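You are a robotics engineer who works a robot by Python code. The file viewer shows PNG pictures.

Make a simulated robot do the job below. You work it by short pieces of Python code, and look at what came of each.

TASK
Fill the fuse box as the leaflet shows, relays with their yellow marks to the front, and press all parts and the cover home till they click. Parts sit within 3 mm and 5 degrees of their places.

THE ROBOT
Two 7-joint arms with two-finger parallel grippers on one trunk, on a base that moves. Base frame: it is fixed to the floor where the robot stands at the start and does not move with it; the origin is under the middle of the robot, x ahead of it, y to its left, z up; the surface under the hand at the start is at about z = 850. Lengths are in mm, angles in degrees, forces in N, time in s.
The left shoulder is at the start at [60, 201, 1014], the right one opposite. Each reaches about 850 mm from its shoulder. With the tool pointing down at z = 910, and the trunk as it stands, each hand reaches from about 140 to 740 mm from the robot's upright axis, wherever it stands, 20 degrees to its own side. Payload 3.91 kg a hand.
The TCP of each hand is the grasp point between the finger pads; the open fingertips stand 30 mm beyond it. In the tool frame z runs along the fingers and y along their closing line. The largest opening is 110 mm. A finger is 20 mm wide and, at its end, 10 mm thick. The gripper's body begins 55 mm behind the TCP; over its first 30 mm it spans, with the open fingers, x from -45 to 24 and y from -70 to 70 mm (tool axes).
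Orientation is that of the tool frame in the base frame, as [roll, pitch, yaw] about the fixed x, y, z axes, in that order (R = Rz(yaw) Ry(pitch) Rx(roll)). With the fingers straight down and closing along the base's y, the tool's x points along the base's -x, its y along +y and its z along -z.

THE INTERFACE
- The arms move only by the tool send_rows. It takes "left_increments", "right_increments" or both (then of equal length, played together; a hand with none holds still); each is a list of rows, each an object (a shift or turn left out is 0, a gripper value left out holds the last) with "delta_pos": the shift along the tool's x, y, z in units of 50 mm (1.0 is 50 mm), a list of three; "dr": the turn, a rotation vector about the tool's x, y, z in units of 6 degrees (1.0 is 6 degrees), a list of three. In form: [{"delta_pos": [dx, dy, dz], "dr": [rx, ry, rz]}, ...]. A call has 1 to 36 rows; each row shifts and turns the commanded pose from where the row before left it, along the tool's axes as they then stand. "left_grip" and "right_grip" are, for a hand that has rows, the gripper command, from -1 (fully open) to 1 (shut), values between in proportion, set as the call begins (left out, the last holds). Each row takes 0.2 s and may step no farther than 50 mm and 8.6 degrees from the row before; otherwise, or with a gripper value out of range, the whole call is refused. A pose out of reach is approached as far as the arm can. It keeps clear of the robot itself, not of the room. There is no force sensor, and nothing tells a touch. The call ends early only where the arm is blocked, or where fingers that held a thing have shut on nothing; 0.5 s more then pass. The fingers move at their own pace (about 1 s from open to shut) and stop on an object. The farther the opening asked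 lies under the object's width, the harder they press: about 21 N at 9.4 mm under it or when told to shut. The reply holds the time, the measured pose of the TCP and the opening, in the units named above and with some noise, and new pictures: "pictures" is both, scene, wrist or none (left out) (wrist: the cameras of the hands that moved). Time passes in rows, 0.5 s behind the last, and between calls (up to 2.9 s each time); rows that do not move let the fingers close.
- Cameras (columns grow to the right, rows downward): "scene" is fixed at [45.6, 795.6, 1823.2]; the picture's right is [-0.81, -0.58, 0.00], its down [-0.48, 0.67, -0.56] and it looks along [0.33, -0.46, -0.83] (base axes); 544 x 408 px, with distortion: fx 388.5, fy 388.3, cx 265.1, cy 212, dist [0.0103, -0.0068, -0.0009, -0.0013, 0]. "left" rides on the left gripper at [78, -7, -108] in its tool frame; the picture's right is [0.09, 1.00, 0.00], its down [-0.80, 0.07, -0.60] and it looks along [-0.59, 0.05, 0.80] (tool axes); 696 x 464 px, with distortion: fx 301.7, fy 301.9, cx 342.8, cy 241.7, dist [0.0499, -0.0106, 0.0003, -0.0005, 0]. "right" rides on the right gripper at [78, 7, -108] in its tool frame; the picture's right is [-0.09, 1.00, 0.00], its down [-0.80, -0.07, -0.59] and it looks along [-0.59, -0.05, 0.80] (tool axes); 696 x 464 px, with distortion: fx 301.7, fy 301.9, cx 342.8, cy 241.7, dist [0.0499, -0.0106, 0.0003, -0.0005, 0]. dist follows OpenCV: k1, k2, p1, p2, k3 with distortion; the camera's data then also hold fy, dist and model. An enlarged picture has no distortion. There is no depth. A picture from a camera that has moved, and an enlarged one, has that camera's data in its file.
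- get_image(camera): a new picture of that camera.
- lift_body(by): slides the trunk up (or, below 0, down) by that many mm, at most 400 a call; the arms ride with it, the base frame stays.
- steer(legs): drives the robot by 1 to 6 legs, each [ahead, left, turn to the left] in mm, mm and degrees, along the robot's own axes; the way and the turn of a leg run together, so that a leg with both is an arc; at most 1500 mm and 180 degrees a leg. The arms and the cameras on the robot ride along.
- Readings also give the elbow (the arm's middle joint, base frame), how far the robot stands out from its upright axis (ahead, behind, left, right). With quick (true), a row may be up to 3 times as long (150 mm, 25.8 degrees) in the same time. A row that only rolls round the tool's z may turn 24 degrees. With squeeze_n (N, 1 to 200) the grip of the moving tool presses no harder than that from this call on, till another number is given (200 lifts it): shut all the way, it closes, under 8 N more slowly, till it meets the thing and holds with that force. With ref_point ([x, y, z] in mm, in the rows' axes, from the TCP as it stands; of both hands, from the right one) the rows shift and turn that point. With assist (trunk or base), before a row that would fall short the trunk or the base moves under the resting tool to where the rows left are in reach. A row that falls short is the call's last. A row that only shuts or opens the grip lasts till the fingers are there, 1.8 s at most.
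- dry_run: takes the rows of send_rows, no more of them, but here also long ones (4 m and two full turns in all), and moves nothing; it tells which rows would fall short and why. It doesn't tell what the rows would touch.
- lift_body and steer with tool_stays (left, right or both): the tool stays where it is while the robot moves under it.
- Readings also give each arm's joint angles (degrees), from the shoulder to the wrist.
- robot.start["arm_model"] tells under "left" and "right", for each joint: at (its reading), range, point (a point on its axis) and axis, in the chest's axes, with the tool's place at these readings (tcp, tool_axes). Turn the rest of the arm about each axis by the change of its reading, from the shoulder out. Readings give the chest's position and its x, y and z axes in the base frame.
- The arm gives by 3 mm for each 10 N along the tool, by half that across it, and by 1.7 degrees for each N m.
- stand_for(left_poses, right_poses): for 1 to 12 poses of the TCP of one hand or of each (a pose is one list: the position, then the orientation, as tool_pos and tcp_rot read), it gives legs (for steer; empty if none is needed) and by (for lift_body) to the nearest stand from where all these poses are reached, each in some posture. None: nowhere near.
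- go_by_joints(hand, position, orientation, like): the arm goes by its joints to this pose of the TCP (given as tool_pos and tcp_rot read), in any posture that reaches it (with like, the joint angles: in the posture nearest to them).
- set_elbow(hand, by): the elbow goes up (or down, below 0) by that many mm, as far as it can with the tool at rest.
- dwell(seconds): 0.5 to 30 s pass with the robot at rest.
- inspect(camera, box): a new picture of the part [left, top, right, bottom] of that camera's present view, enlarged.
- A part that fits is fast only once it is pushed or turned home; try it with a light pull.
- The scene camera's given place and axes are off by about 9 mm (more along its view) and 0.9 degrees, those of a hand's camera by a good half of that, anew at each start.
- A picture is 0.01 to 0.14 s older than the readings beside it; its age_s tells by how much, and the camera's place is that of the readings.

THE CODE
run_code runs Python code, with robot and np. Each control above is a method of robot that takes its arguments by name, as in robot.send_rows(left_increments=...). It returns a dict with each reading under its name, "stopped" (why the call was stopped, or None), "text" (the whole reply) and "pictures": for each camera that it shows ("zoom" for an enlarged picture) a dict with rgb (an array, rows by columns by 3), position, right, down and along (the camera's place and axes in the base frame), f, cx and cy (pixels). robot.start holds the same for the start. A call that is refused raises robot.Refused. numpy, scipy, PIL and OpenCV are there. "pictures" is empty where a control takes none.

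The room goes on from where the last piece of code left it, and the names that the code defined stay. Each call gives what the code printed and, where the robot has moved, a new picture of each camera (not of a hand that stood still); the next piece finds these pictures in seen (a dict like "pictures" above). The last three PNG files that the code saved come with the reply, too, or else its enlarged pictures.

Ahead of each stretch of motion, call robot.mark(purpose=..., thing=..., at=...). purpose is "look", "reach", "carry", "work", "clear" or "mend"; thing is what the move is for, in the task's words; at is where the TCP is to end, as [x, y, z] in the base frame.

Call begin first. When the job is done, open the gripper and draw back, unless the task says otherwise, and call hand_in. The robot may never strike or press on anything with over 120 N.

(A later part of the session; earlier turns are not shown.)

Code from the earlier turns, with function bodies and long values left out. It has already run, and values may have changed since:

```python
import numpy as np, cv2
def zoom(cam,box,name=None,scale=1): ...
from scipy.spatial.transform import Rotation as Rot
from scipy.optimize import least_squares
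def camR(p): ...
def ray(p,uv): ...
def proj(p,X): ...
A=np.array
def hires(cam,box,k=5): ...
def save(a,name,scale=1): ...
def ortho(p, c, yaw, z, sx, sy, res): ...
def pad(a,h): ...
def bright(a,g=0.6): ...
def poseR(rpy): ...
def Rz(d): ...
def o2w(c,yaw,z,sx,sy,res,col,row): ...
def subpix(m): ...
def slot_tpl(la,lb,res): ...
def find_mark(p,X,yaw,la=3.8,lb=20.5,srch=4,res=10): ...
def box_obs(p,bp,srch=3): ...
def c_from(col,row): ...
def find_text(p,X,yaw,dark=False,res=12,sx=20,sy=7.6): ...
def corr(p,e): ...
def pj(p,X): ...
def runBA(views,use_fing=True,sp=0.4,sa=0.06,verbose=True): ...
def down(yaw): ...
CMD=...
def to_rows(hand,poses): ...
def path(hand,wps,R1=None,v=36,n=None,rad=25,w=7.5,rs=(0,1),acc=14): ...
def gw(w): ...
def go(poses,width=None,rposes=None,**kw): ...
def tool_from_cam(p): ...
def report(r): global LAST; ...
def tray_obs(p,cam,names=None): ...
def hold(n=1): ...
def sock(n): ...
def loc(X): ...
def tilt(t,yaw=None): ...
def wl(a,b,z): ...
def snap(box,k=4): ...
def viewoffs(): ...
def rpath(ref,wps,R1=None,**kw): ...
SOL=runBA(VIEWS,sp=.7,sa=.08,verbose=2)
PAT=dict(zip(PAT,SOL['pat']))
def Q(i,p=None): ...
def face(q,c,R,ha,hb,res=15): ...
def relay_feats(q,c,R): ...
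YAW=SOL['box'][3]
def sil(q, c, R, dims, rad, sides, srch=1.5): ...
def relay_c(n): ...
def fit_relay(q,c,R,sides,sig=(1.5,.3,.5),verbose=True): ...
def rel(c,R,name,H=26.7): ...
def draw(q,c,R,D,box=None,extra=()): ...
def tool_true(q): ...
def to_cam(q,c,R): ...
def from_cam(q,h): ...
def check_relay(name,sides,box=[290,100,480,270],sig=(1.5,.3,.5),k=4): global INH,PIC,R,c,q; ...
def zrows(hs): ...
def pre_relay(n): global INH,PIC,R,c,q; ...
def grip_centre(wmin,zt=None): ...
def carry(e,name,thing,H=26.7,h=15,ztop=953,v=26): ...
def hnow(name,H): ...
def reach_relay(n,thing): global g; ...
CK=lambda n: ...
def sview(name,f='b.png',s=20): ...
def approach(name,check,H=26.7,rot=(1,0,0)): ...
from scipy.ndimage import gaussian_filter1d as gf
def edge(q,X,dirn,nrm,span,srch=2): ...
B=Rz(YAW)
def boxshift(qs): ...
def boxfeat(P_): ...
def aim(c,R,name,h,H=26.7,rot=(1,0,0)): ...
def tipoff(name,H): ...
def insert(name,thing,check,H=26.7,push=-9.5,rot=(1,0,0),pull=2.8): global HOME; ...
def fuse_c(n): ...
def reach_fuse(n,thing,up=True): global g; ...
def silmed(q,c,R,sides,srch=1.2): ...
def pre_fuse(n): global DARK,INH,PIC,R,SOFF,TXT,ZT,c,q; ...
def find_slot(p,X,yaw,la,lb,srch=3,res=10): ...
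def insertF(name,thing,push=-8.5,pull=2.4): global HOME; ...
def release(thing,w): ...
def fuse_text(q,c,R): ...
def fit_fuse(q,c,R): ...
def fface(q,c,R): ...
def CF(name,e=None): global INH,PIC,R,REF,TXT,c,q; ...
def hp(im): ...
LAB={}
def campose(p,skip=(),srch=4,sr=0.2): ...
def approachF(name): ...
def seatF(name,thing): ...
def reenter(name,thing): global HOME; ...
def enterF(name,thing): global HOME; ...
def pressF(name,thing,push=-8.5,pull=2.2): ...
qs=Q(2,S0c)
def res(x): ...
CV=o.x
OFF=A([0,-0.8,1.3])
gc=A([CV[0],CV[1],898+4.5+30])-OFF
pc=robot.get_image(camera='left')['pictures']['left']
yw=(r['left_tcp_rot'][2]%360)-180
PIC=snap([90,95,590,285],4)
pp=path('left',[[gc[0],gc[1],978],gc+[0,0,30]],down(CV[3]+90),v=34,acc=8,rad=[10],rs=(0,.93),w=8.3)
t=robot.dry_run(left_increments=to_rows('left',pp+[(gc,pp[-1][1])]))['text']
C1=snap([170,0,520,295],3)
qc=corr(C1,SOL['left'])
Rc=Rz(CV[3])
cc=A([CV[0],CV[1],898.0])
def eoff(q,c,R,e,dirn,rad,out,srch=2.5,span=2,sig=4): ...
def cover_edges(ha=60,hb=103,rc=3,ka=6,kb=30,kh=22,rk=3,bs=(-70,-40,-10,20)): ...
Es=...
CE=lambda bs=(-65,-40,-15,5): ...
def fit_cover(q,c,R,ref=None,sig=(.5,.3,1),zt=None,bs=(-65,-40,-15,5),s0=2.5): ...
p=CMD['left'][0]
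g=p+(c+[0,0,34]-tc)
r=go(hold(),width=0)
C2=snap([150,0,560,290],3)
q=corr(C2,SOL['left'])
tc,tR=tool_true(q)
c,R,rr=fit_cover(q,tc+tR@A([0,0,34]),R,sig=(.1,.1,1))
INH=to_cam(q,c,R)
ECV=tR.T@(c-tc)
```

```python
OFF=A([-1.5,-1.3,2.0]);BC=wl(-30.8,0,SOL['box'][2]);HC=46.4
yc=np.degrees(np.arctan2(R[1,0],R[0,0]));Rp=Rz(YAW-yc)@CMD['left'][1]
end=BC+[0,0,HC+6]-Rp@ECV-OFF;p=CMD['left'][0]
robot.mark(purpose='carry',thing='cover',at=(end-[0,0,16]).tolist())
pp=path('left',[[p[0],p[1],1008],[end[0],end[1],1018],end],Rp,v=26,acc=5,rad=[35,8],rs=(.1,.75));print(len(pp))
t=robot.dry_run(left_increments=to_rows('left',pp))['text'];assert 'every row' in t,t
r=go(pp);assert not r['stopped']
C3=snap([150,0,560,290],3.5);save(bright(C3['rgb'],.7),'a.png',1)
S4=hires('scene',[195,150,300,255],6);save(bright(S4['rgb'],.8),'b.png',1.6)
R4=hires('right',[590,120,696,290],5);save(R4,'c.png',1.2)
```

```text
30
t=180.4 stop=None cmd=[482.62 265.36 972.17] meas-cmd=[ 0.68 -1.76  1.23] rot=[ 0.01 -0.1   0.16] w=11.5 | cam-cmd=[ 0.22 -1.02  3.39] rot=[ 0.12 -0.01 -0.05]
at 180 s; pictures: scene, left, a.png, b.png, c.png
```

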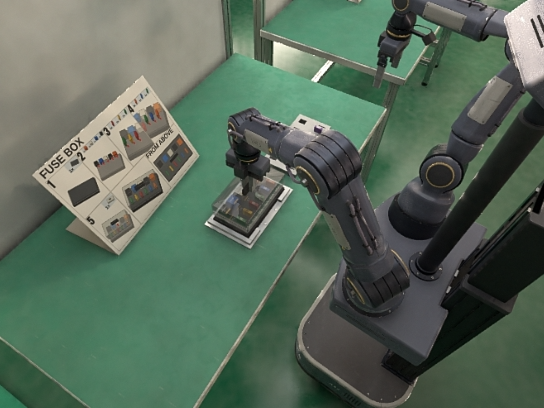

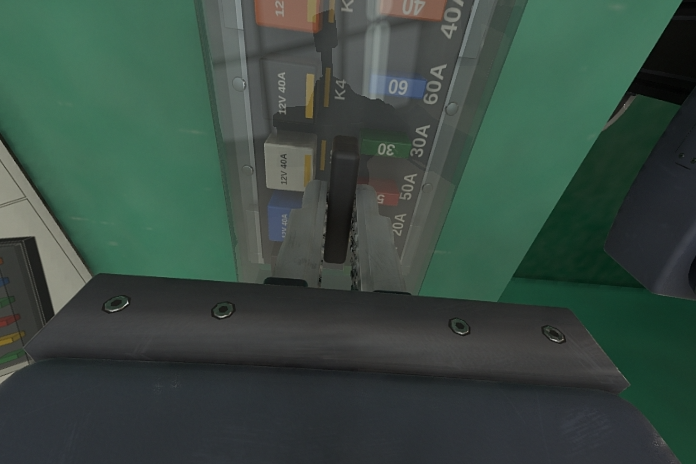

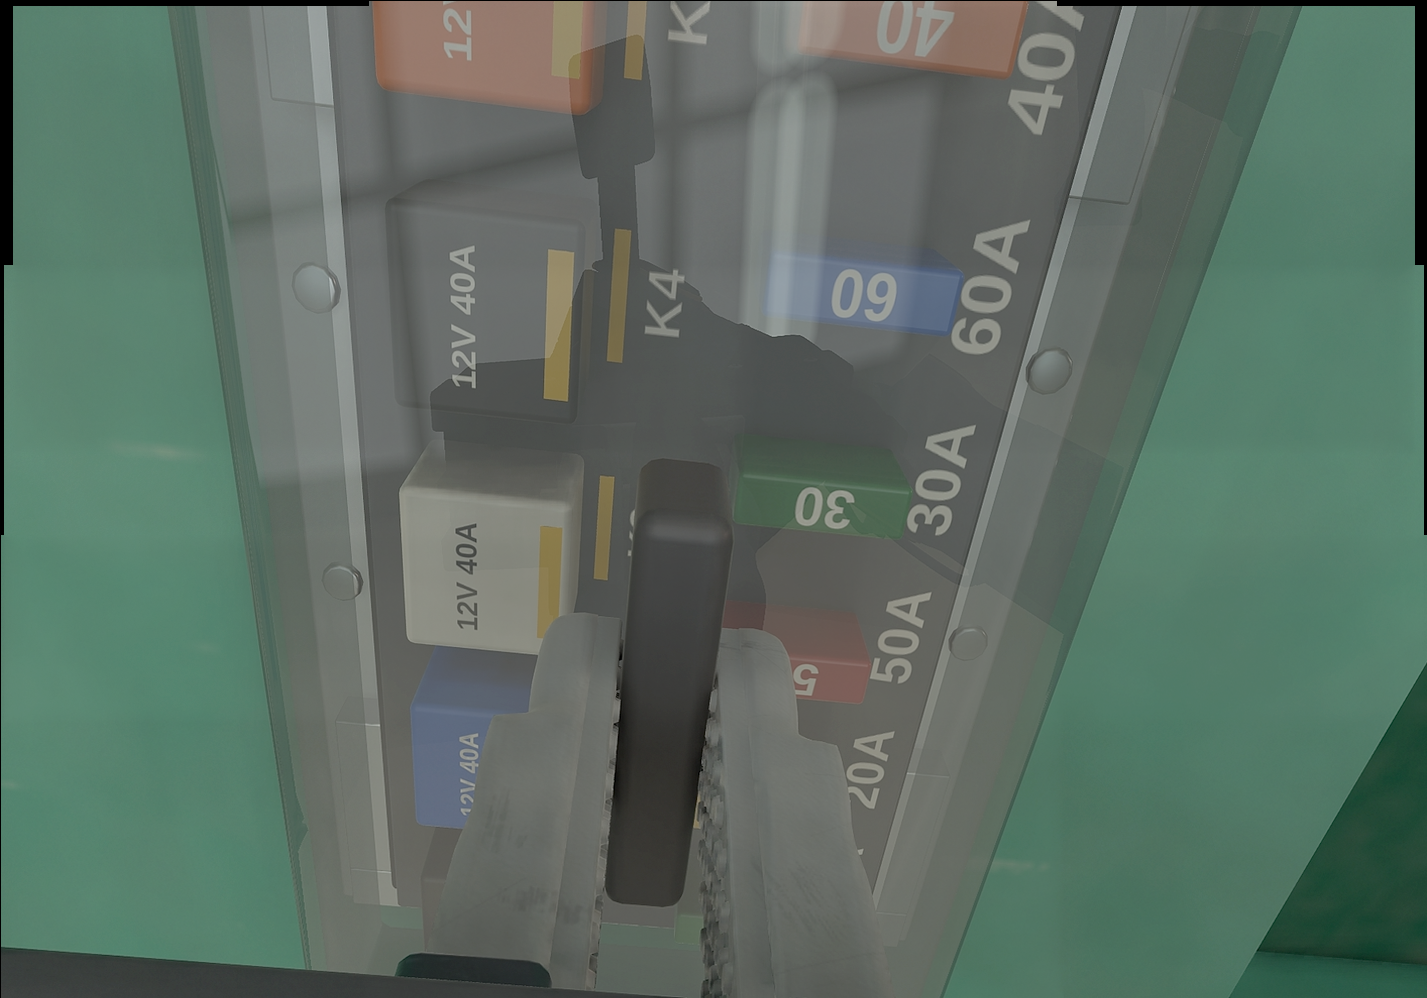

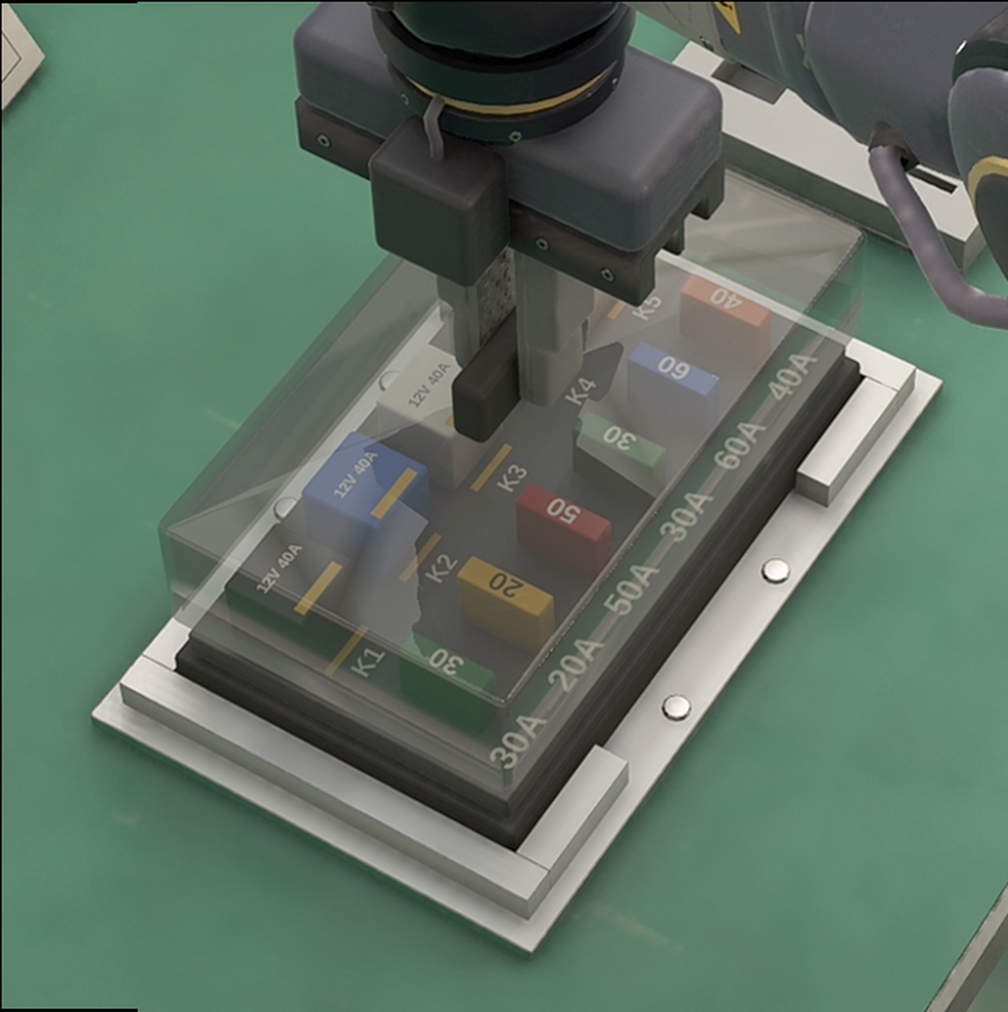

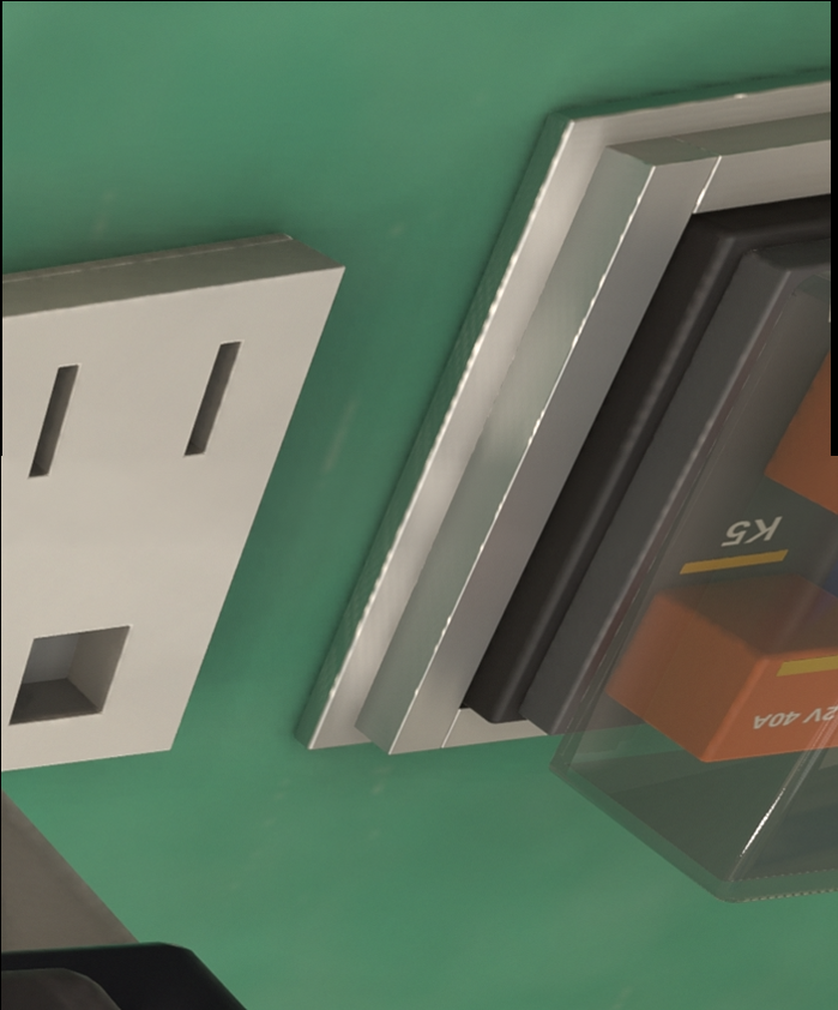

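```python
def ych(im): return cv2.GaussianBlur(im[...,0].astype(np.float32)-im[...,2],(0,0),1.2)
MK={f'M{i}':((PAT['am'],(3-i)*PAT['pr']),ych(ortho(Q(0),wl(PAT['am'],(3-i)*PAT['pr'],0),YAW,SOL['box'][2],5,24,8))) for i in(3,4)}
def campose2(p,srch=4,sr=.15):
    q0=corr(p,SOL['left']);z=SOL['box'][2];o={};F={}
    for k,(ab,T) in {**LAB,**MK}.items():
        sx,sy=T.shape[0]/8+2*srch,T.shape[1]/8+2*srch
        X=wl(*ab,z);im=ortho(q0,X,YAW,z,sx,sy,8)
        x,y,mx=subpix(cv2.matchTemplate((hp if k[0]=='T' else ych)(im),T,cv2.TM_CCOEFF_NORMED))
        if mx>.9: o[k]=pj(q0,o2w(X,YAW,z,sx,sy,8,x+T.shape[1]/2,y+T.shape[0]/2));F[k]=ab
    X=A([wl(*F[k],z) for k in o]);U=A(list(o.values()))
    def res(x):
        q=corr(q0,x);d=np.linalg.norm(X-q['position'],axis=1)[:,None]
        return np.r_[((pj(q,X)-U)/q['f']*d/0.06).ravel(),x[:3]/2.0,x[3:]/sr]
    s=least_squares(res,np.zeros(6),loss='soft_l1')
    print('  campose',list(o),'rms',round(np.sqrt(np.mean(s.fun[:-6]**2))*.06,3),s.x)
    return corr(q0,s.x)
def CC(p=None,sr=.15):
    global q,c,R,PIC
    PIC=snap([170,0,540,280],3.3) if p is None else p;q=campose2(PIC,sr=sr);c0,R0c=from_cam(q,INH)
    c,R,_=fit_cover(q,c0,R0c,sig=(.4,.2,.5),s0=1.2)
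    for nm,(c_,R_) in(('as gripped',(c0,R0c)),('fitted',(c,R))):
        print(nm,'bottom',B.T@(c_-R_[:,2]*HC-BC),'rot',np.degrees(Rot.from_matrix(B.T@R_).as_rotvec()))
    print('  true-cmd',B.T@(tool_true(q)[0]-CMD['left'][0]))
CC(C3)
q4s=Q(2,S4);save(draw(q4s,c,R,(60.4,103.3,HC)),'a.png',1.6)
```

```text
campose ['T21', 'T30', 'T31', 'T40', 'T41', 'T50', 'T51', 'T60', 'M3', 'M4'] rms 0.017 [ 1.28 -1.31 -0.24  0.03 -0.02 -0.08]
  cover res [ 0.    0.01 -0.03  0.02  0.01 -0.   -0.02  0.01  0.02  0.01 -0.07 -0.09 -0.18 -0.07] in tool [ 1.   -0.06 34.51] rot [ 0.03 -0.02  0.07]
as gripped bottom [ 0.91 -1.01  6.75] rot [ 0.18 -0.26 -0.21]
fitted bottom [ 0.88 -1.07  6.8 ] rot [ 0.22 -0.28 -0.14]
  true-cmd [-0.95 -2.4   2.75]
at 180 s; pictures: a.png
```

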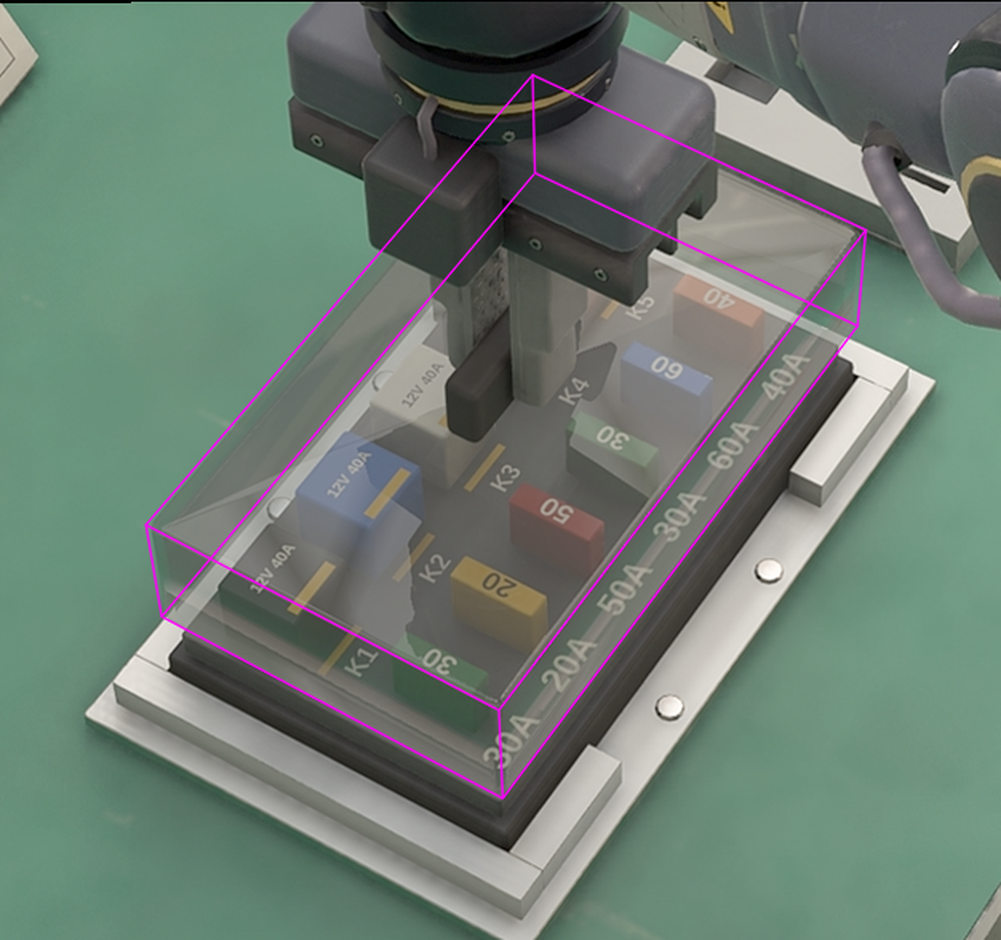

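```python
HOME=CMD['left'][0]+(BC-(c-R[:,2]*HC))+B@A([.1,-.15,0])   # bottom of cover level with the box top
robot.mark(purpose='work',thing='press cover home',at=(HOME-[0,0,10.5]).tolist())
Rn=Rz(.15)@CMD['left'][1]
r=go([(HOME+[0,0,h],Rn) for h in(4,1,-2,-5.5)]);CC()
S4=hires('scene',[195,150,300,255],6);save(bright(S4['rgb'],.8),'b.png',1.4)
```

```text
t=181.7 stop=None cmd=[481.78 266.21 959.87] meas-cmd=[-0.68  0.09  1.93] rot=[ 0.   -0.    0.11] w=11.5 | cam-cmd=[-1.32 -0.84  3.12] rot=[-0.01  0.02 -0.11]
  campose ['T20', 'T21', 'T30', 'T31', 'T40', 'T41', 'T50', 'T51', 'T60', 'M3', 'M4'] rms 0.016 [-0.78 -0.95 -0.57 -0.07 -0.04 -0.06]
  cover res [ 0.   -0.   -0.   -0.01 -0.01  0.02  0.01  0.    0.02  0.01 -0.04 -0.03 -0.2  -0.05] in tool [ 0.97 -0.02 34.55] rot [0.05 0.06 0.11]
as gripped bottom [ 0.6   0.66 -5.19] rot [ 0.16 -0.21 -0.14]
fitted bottom [ 0.47  0.64 -5.19] rot [ 0.2  -0.14 -0.03]
  true-cmd [-0.41 -1.6   3.11]
at 182 s; pictures: scene, left, b.png
```

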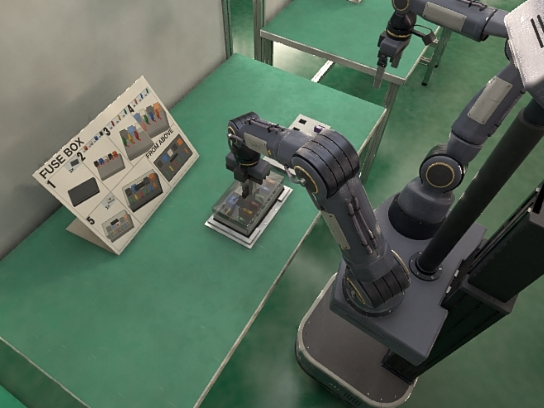

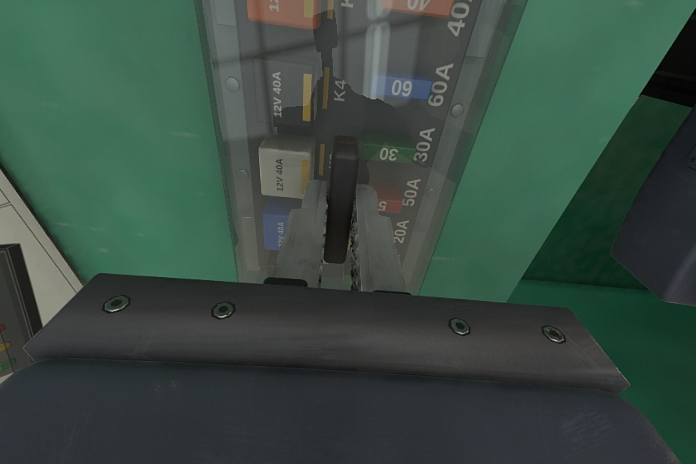

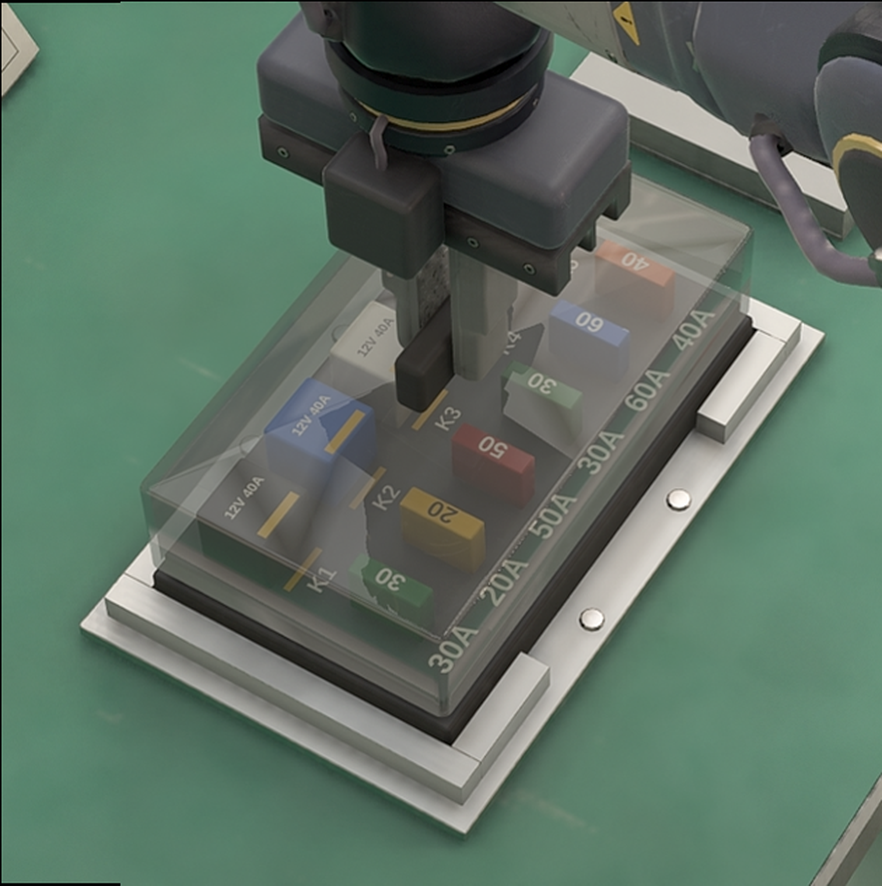

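```python
HOME=HOME+B@A([-.3,-.4,0])
r=go(zrows([-8.5,-12,-15.5]));CC()
assert not r['stopped']
r=go(zrows([-18.5,-21.5]));CC()
S4=hires('scene',[195,150,300,255],6);save(bright(S4['rgb'],.8),'b.png',1.4)
R4=hires('right',[590,120,696,290],5);save(bright(R4['rgb'],.8),'c.png',1.2)
```

```text
t=182.6 stop=None cmd=[481.51 265.79 949.87] meas-cmd=[0.49 0.51 8.03] rot=[-0.09 -0.11  0.01] w=11.5 | cam-cmd=[-0.43  0.4   8.09] rot=[-0.01 -0.08 -0.21]
  campose ['T20', 'T21', 'T30', 'T31', 'T40', 'T41', 'T50', 'T51', 'T60', 'M3', 'M4'] rms 0.014 [ 0.49 -0.97 -1.2   0.01 -0.02 -0.05]
  cover res [ 0.01  0.01 -0.04  0.    0.    0.    0.    0.    0.02  0.02 -0.01 -0.05 -0.23 -0.07] in tool [ 0.97  0.02 34.57] rot [-0.01  0.15  0.14]
as gripped bottom [ 0.15  0.63 -9.83] rot [ 0.07 -0.29 -0.24]
fitted bottom [-0.1   0.57 -9.85] rot [ 0.05 -0.15 -0.1 ]
  true-cmd [-0.69 -1.1   8.47]
t=183.3 stop=None cmd=[481.51 265.79 943.87] meas-cmd=[ 0.39  0.51 14.03] rot=[ 0.02 -0.2   0.01] w=11.6 | cam-cmd=[-0.82  1.07 15.5 ] rot=[ 0.02 -0.25 -0.2 ]
  campose ['T20', 'T21', 'T30', 'T31', 'T40', 'T41', 'T50', 'T51', 'T60', 'M3', 'M4'] rms 0.014 [ 0.35 -2.34 -0.49  0.03 -0.04 -0.03]
  cover res [ 0.01 -0.01 -0.02  0.   -0.    0.01  0.02 -0.01  0.02  0.01 -0.01 -0.07 -0.19 -0.05] in tool [ 0.98  0.07 34.55] rot [-0.01  0.34  0.14]
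as gripped bottom [ 0.33  0.63 -9.84] rot [ 0.07 -0.47 -0.25]
fitted bottom [-0.13  0.56 -9.83] rot [ 0.06 -0.13 -0.12]
  true-cmd [-0.76 -1.11 14.46]
at 183 s; pictures: scene, left, b.png, c.png
```

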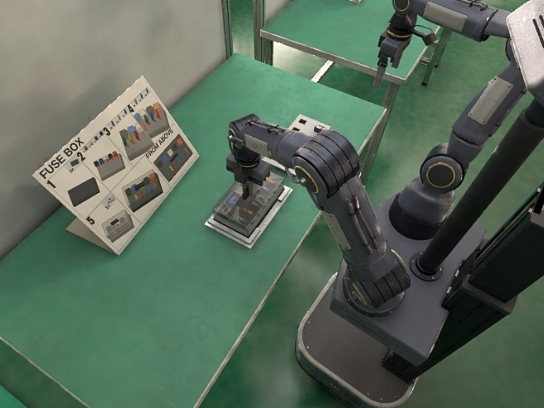

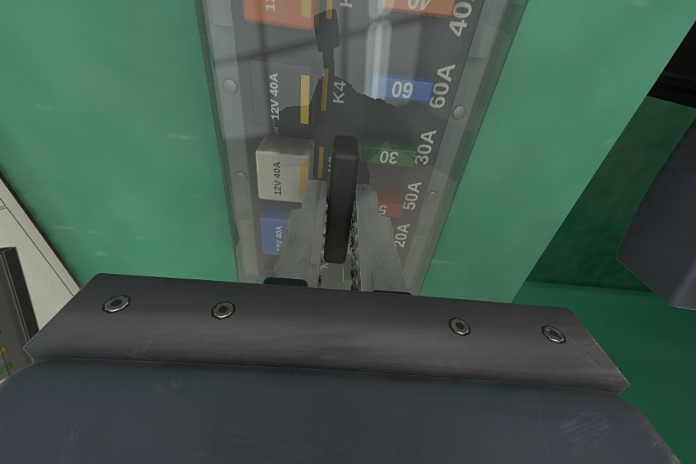

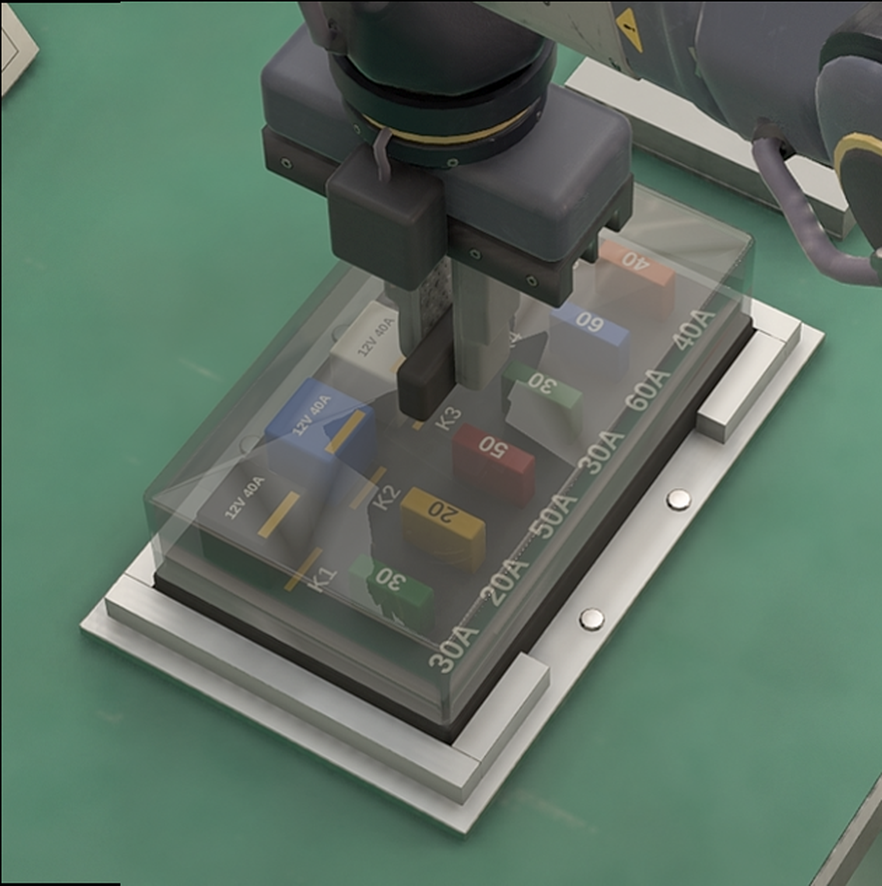

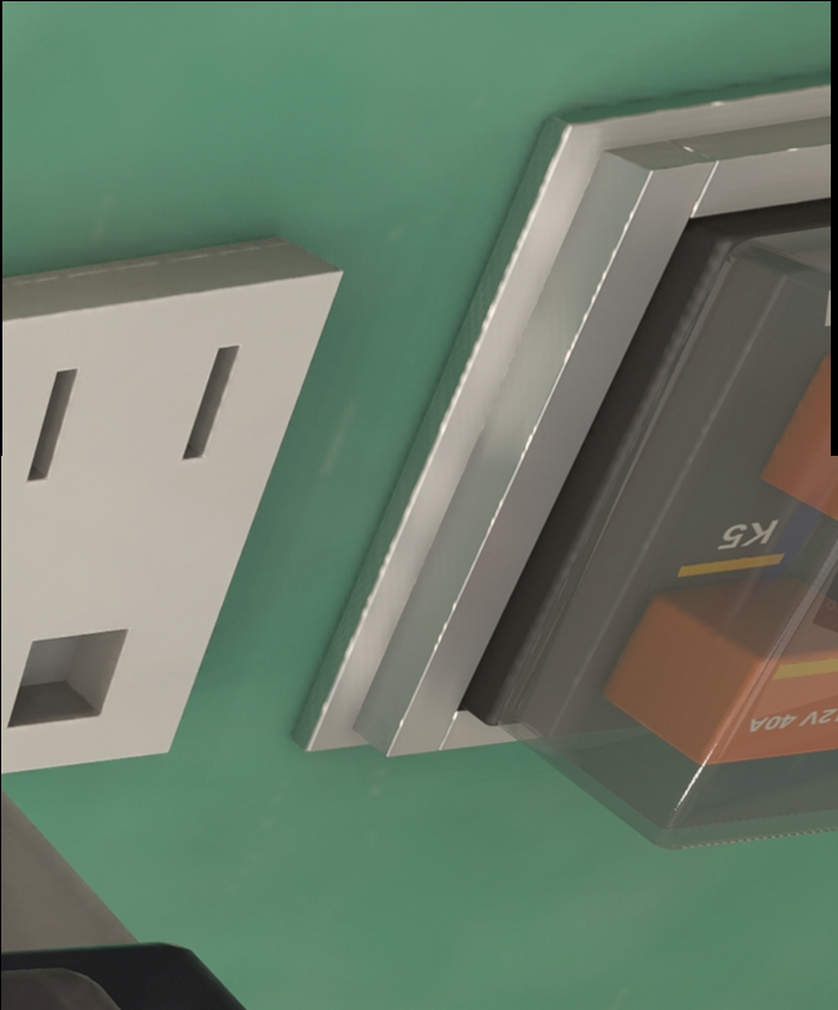

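```python
robot.mark(purpose='work',thing='light pull on cover',at=(HOME-[0,0,7]).tolist())
r=go(zrows([-15,-9.5,-7]));CC(sr=.4)
S5=hires('scene',[195,150,300,255],6);save(bright(S5['rgb'],.8),'b.png',1.4)
```

```text
t=184.2 stop=None cmd=[481.51 265.79 958.37] meas-cmd=[ 1.09 -0.39 -1.77] rot=[ 0.18  0.22 -0.09] w=11.5 | cam-cmd=[0.71 0.02 1.53] rot=[ 0.11  0.26 -0.2 ]
  campose ['T20', 'T21', 'T30', 'T31', 'T40', 'T41', 'T50', 'T51', 'T60', 'M3', 'M4'] rms 0.015 [ 2.24 -1.34  0.75  0.16 -0.31 -0.23]
  cover res [ 0.03 -0.02 -0.03 -0.    0.    0.01  0.02 -0.02  0.04  0.03 -0.02 -0.04 -0.19 -0.05] in tool [ 0.98  0.02 34.51] rot [-0.04  0.21  0.14]
as gripped bottom [ 0.17  0.67 -9.87] rot [ 0.09 -0.32 -0.25]
fitted bottom [-0.12  0.56 -9.82] rot [ 0.05 -0.11 -0.11]
  true-cmd [-0.7  -1.1  -0.07]
at 184 s; pictures: scene, b.png
```

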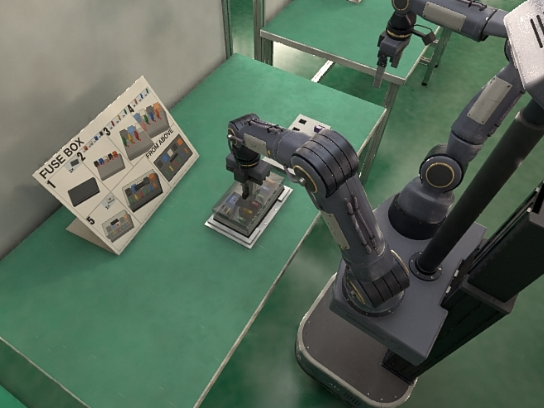

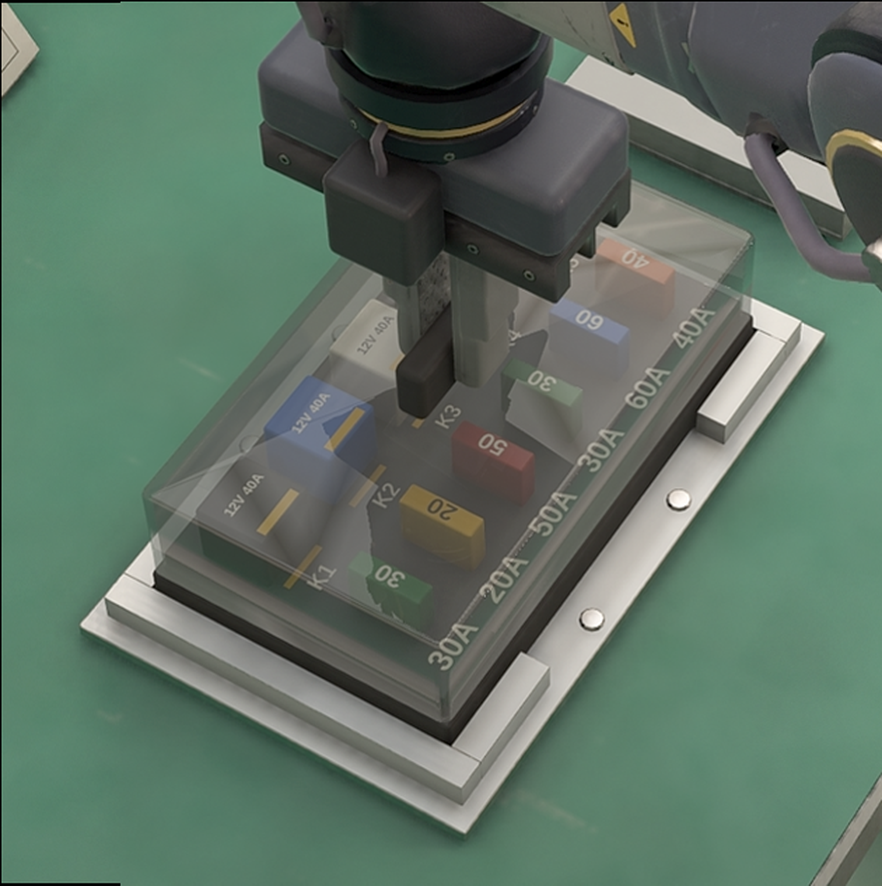

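```python
endp=HOME+[-50,0,130]
robot.mark(purpose='clear',thing='cover',at=endp.tolist())
pre=zrows([-10.3,-10.3,-10.3]);CMD['tmp']=list(pre[-1])
r=go(pre+path('tmp',[HOME+[0,0,50],endp],v=30,acc=8,rad=[20]),width=110)
S6=hires('scene',[195,150,300,255],6);save(bright(S6['rgb'],.8),'b.png',1.4)
zoom('right',[385,130,696,300],'c.png',1.3)
PIC=snap([250,60,460,285],3);save(bright(PIC['rgb'],.8),'a.png',1.2)
q6=Q(2,S6);q4_=Q(2,S4);cc=BC+[0,0,HC-9.84]
Es=[([57.4,b,-3],[0,1,0],3,[1,0,0]) for b in(30,80)]+[([a,103.3,-HC],[1,0,0],0,[0,1,0]) for a in(-40,40)]+[([-60.4,b,-HC],[0,1,0],0,[-1,0,0]) for b in(-80,80)]
for qq in(q4_,q6): print(A([eoff(qq,cc,B,*E,span=10,sig=7)['s'] for E in Es]))
```

```text
t=187.3 stop=None cmd=[ 431.51  265.79 1095.37] meas-cmd=[-1.01 -1.29  0.93] rot=[ 0.51 -0.06  0.31] w=109.9 | cam-cmd=[-0.82 -1.79  1.43] rot=[ 0.46 -0.11  0.19]
[ 0.1   0.18  0.22  0.26 -0.22 -0.26]
[ 0.22  0.34 -0.1  -0.14 -0.26 -0.42]
at 187 s; pictures: scene, left, b.png, c.png, a.png
```

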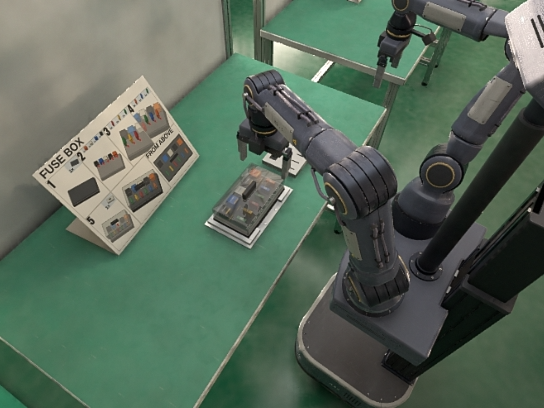

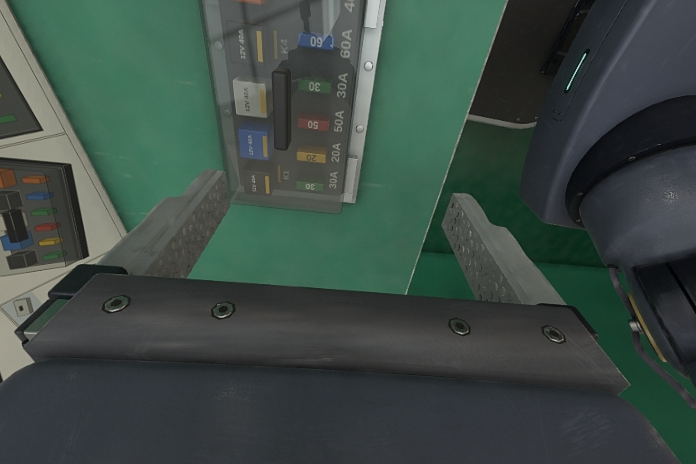

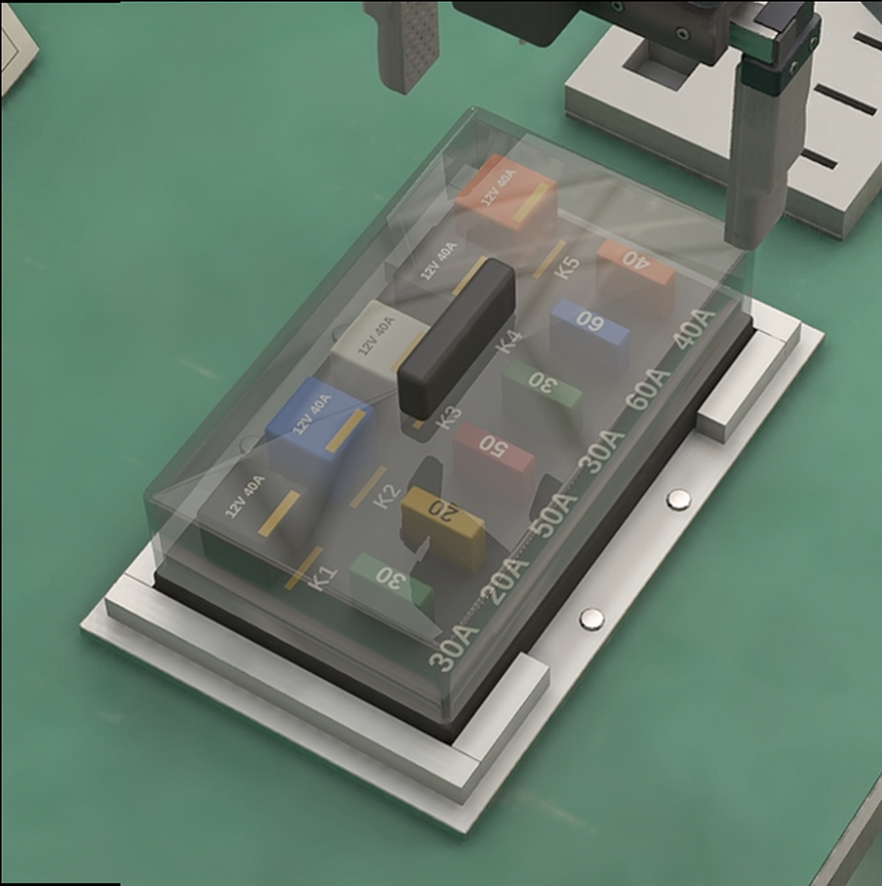

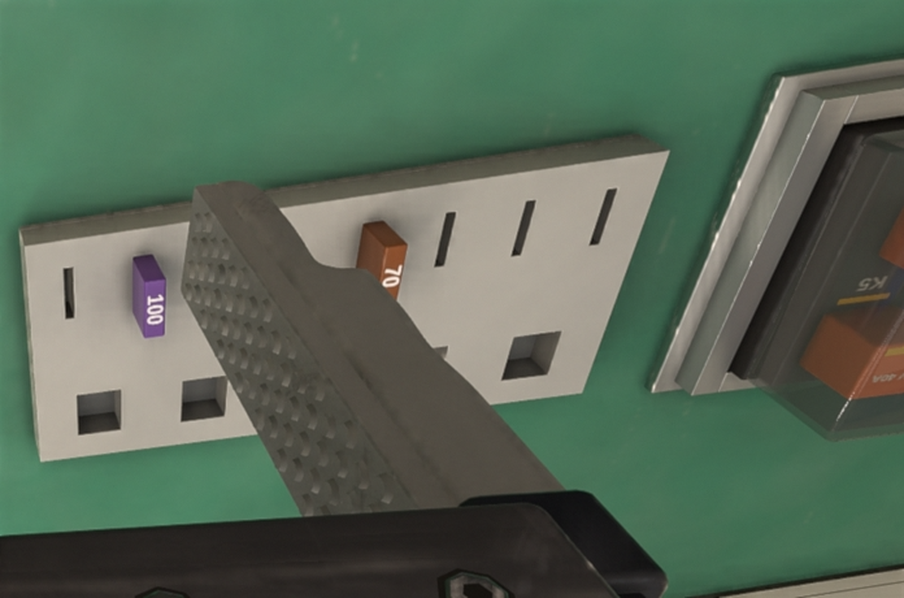

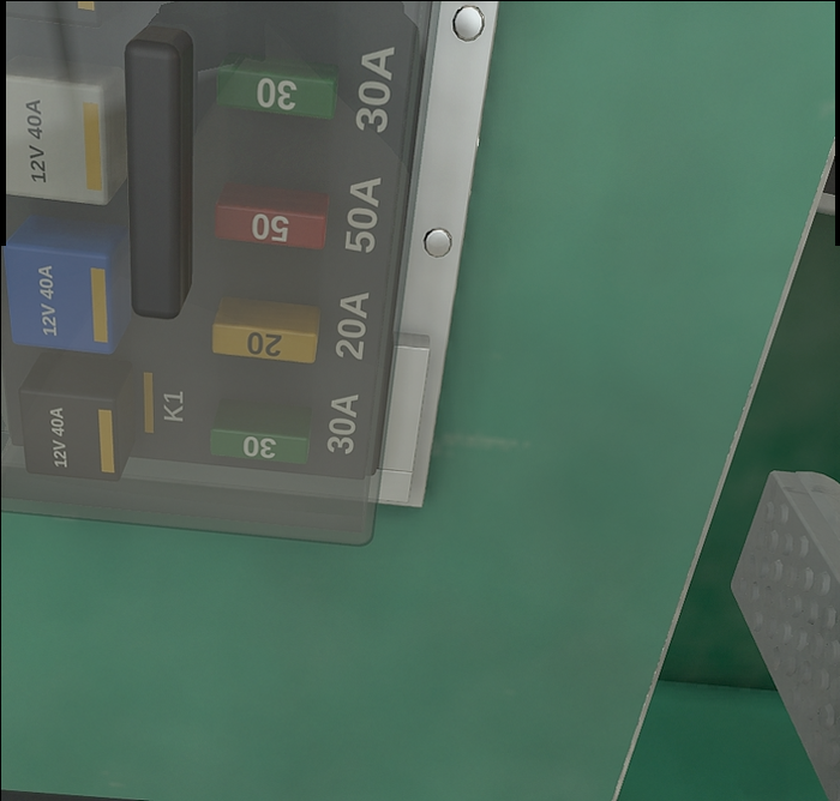

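Request:
hand_in()

```text
Handed in.
```

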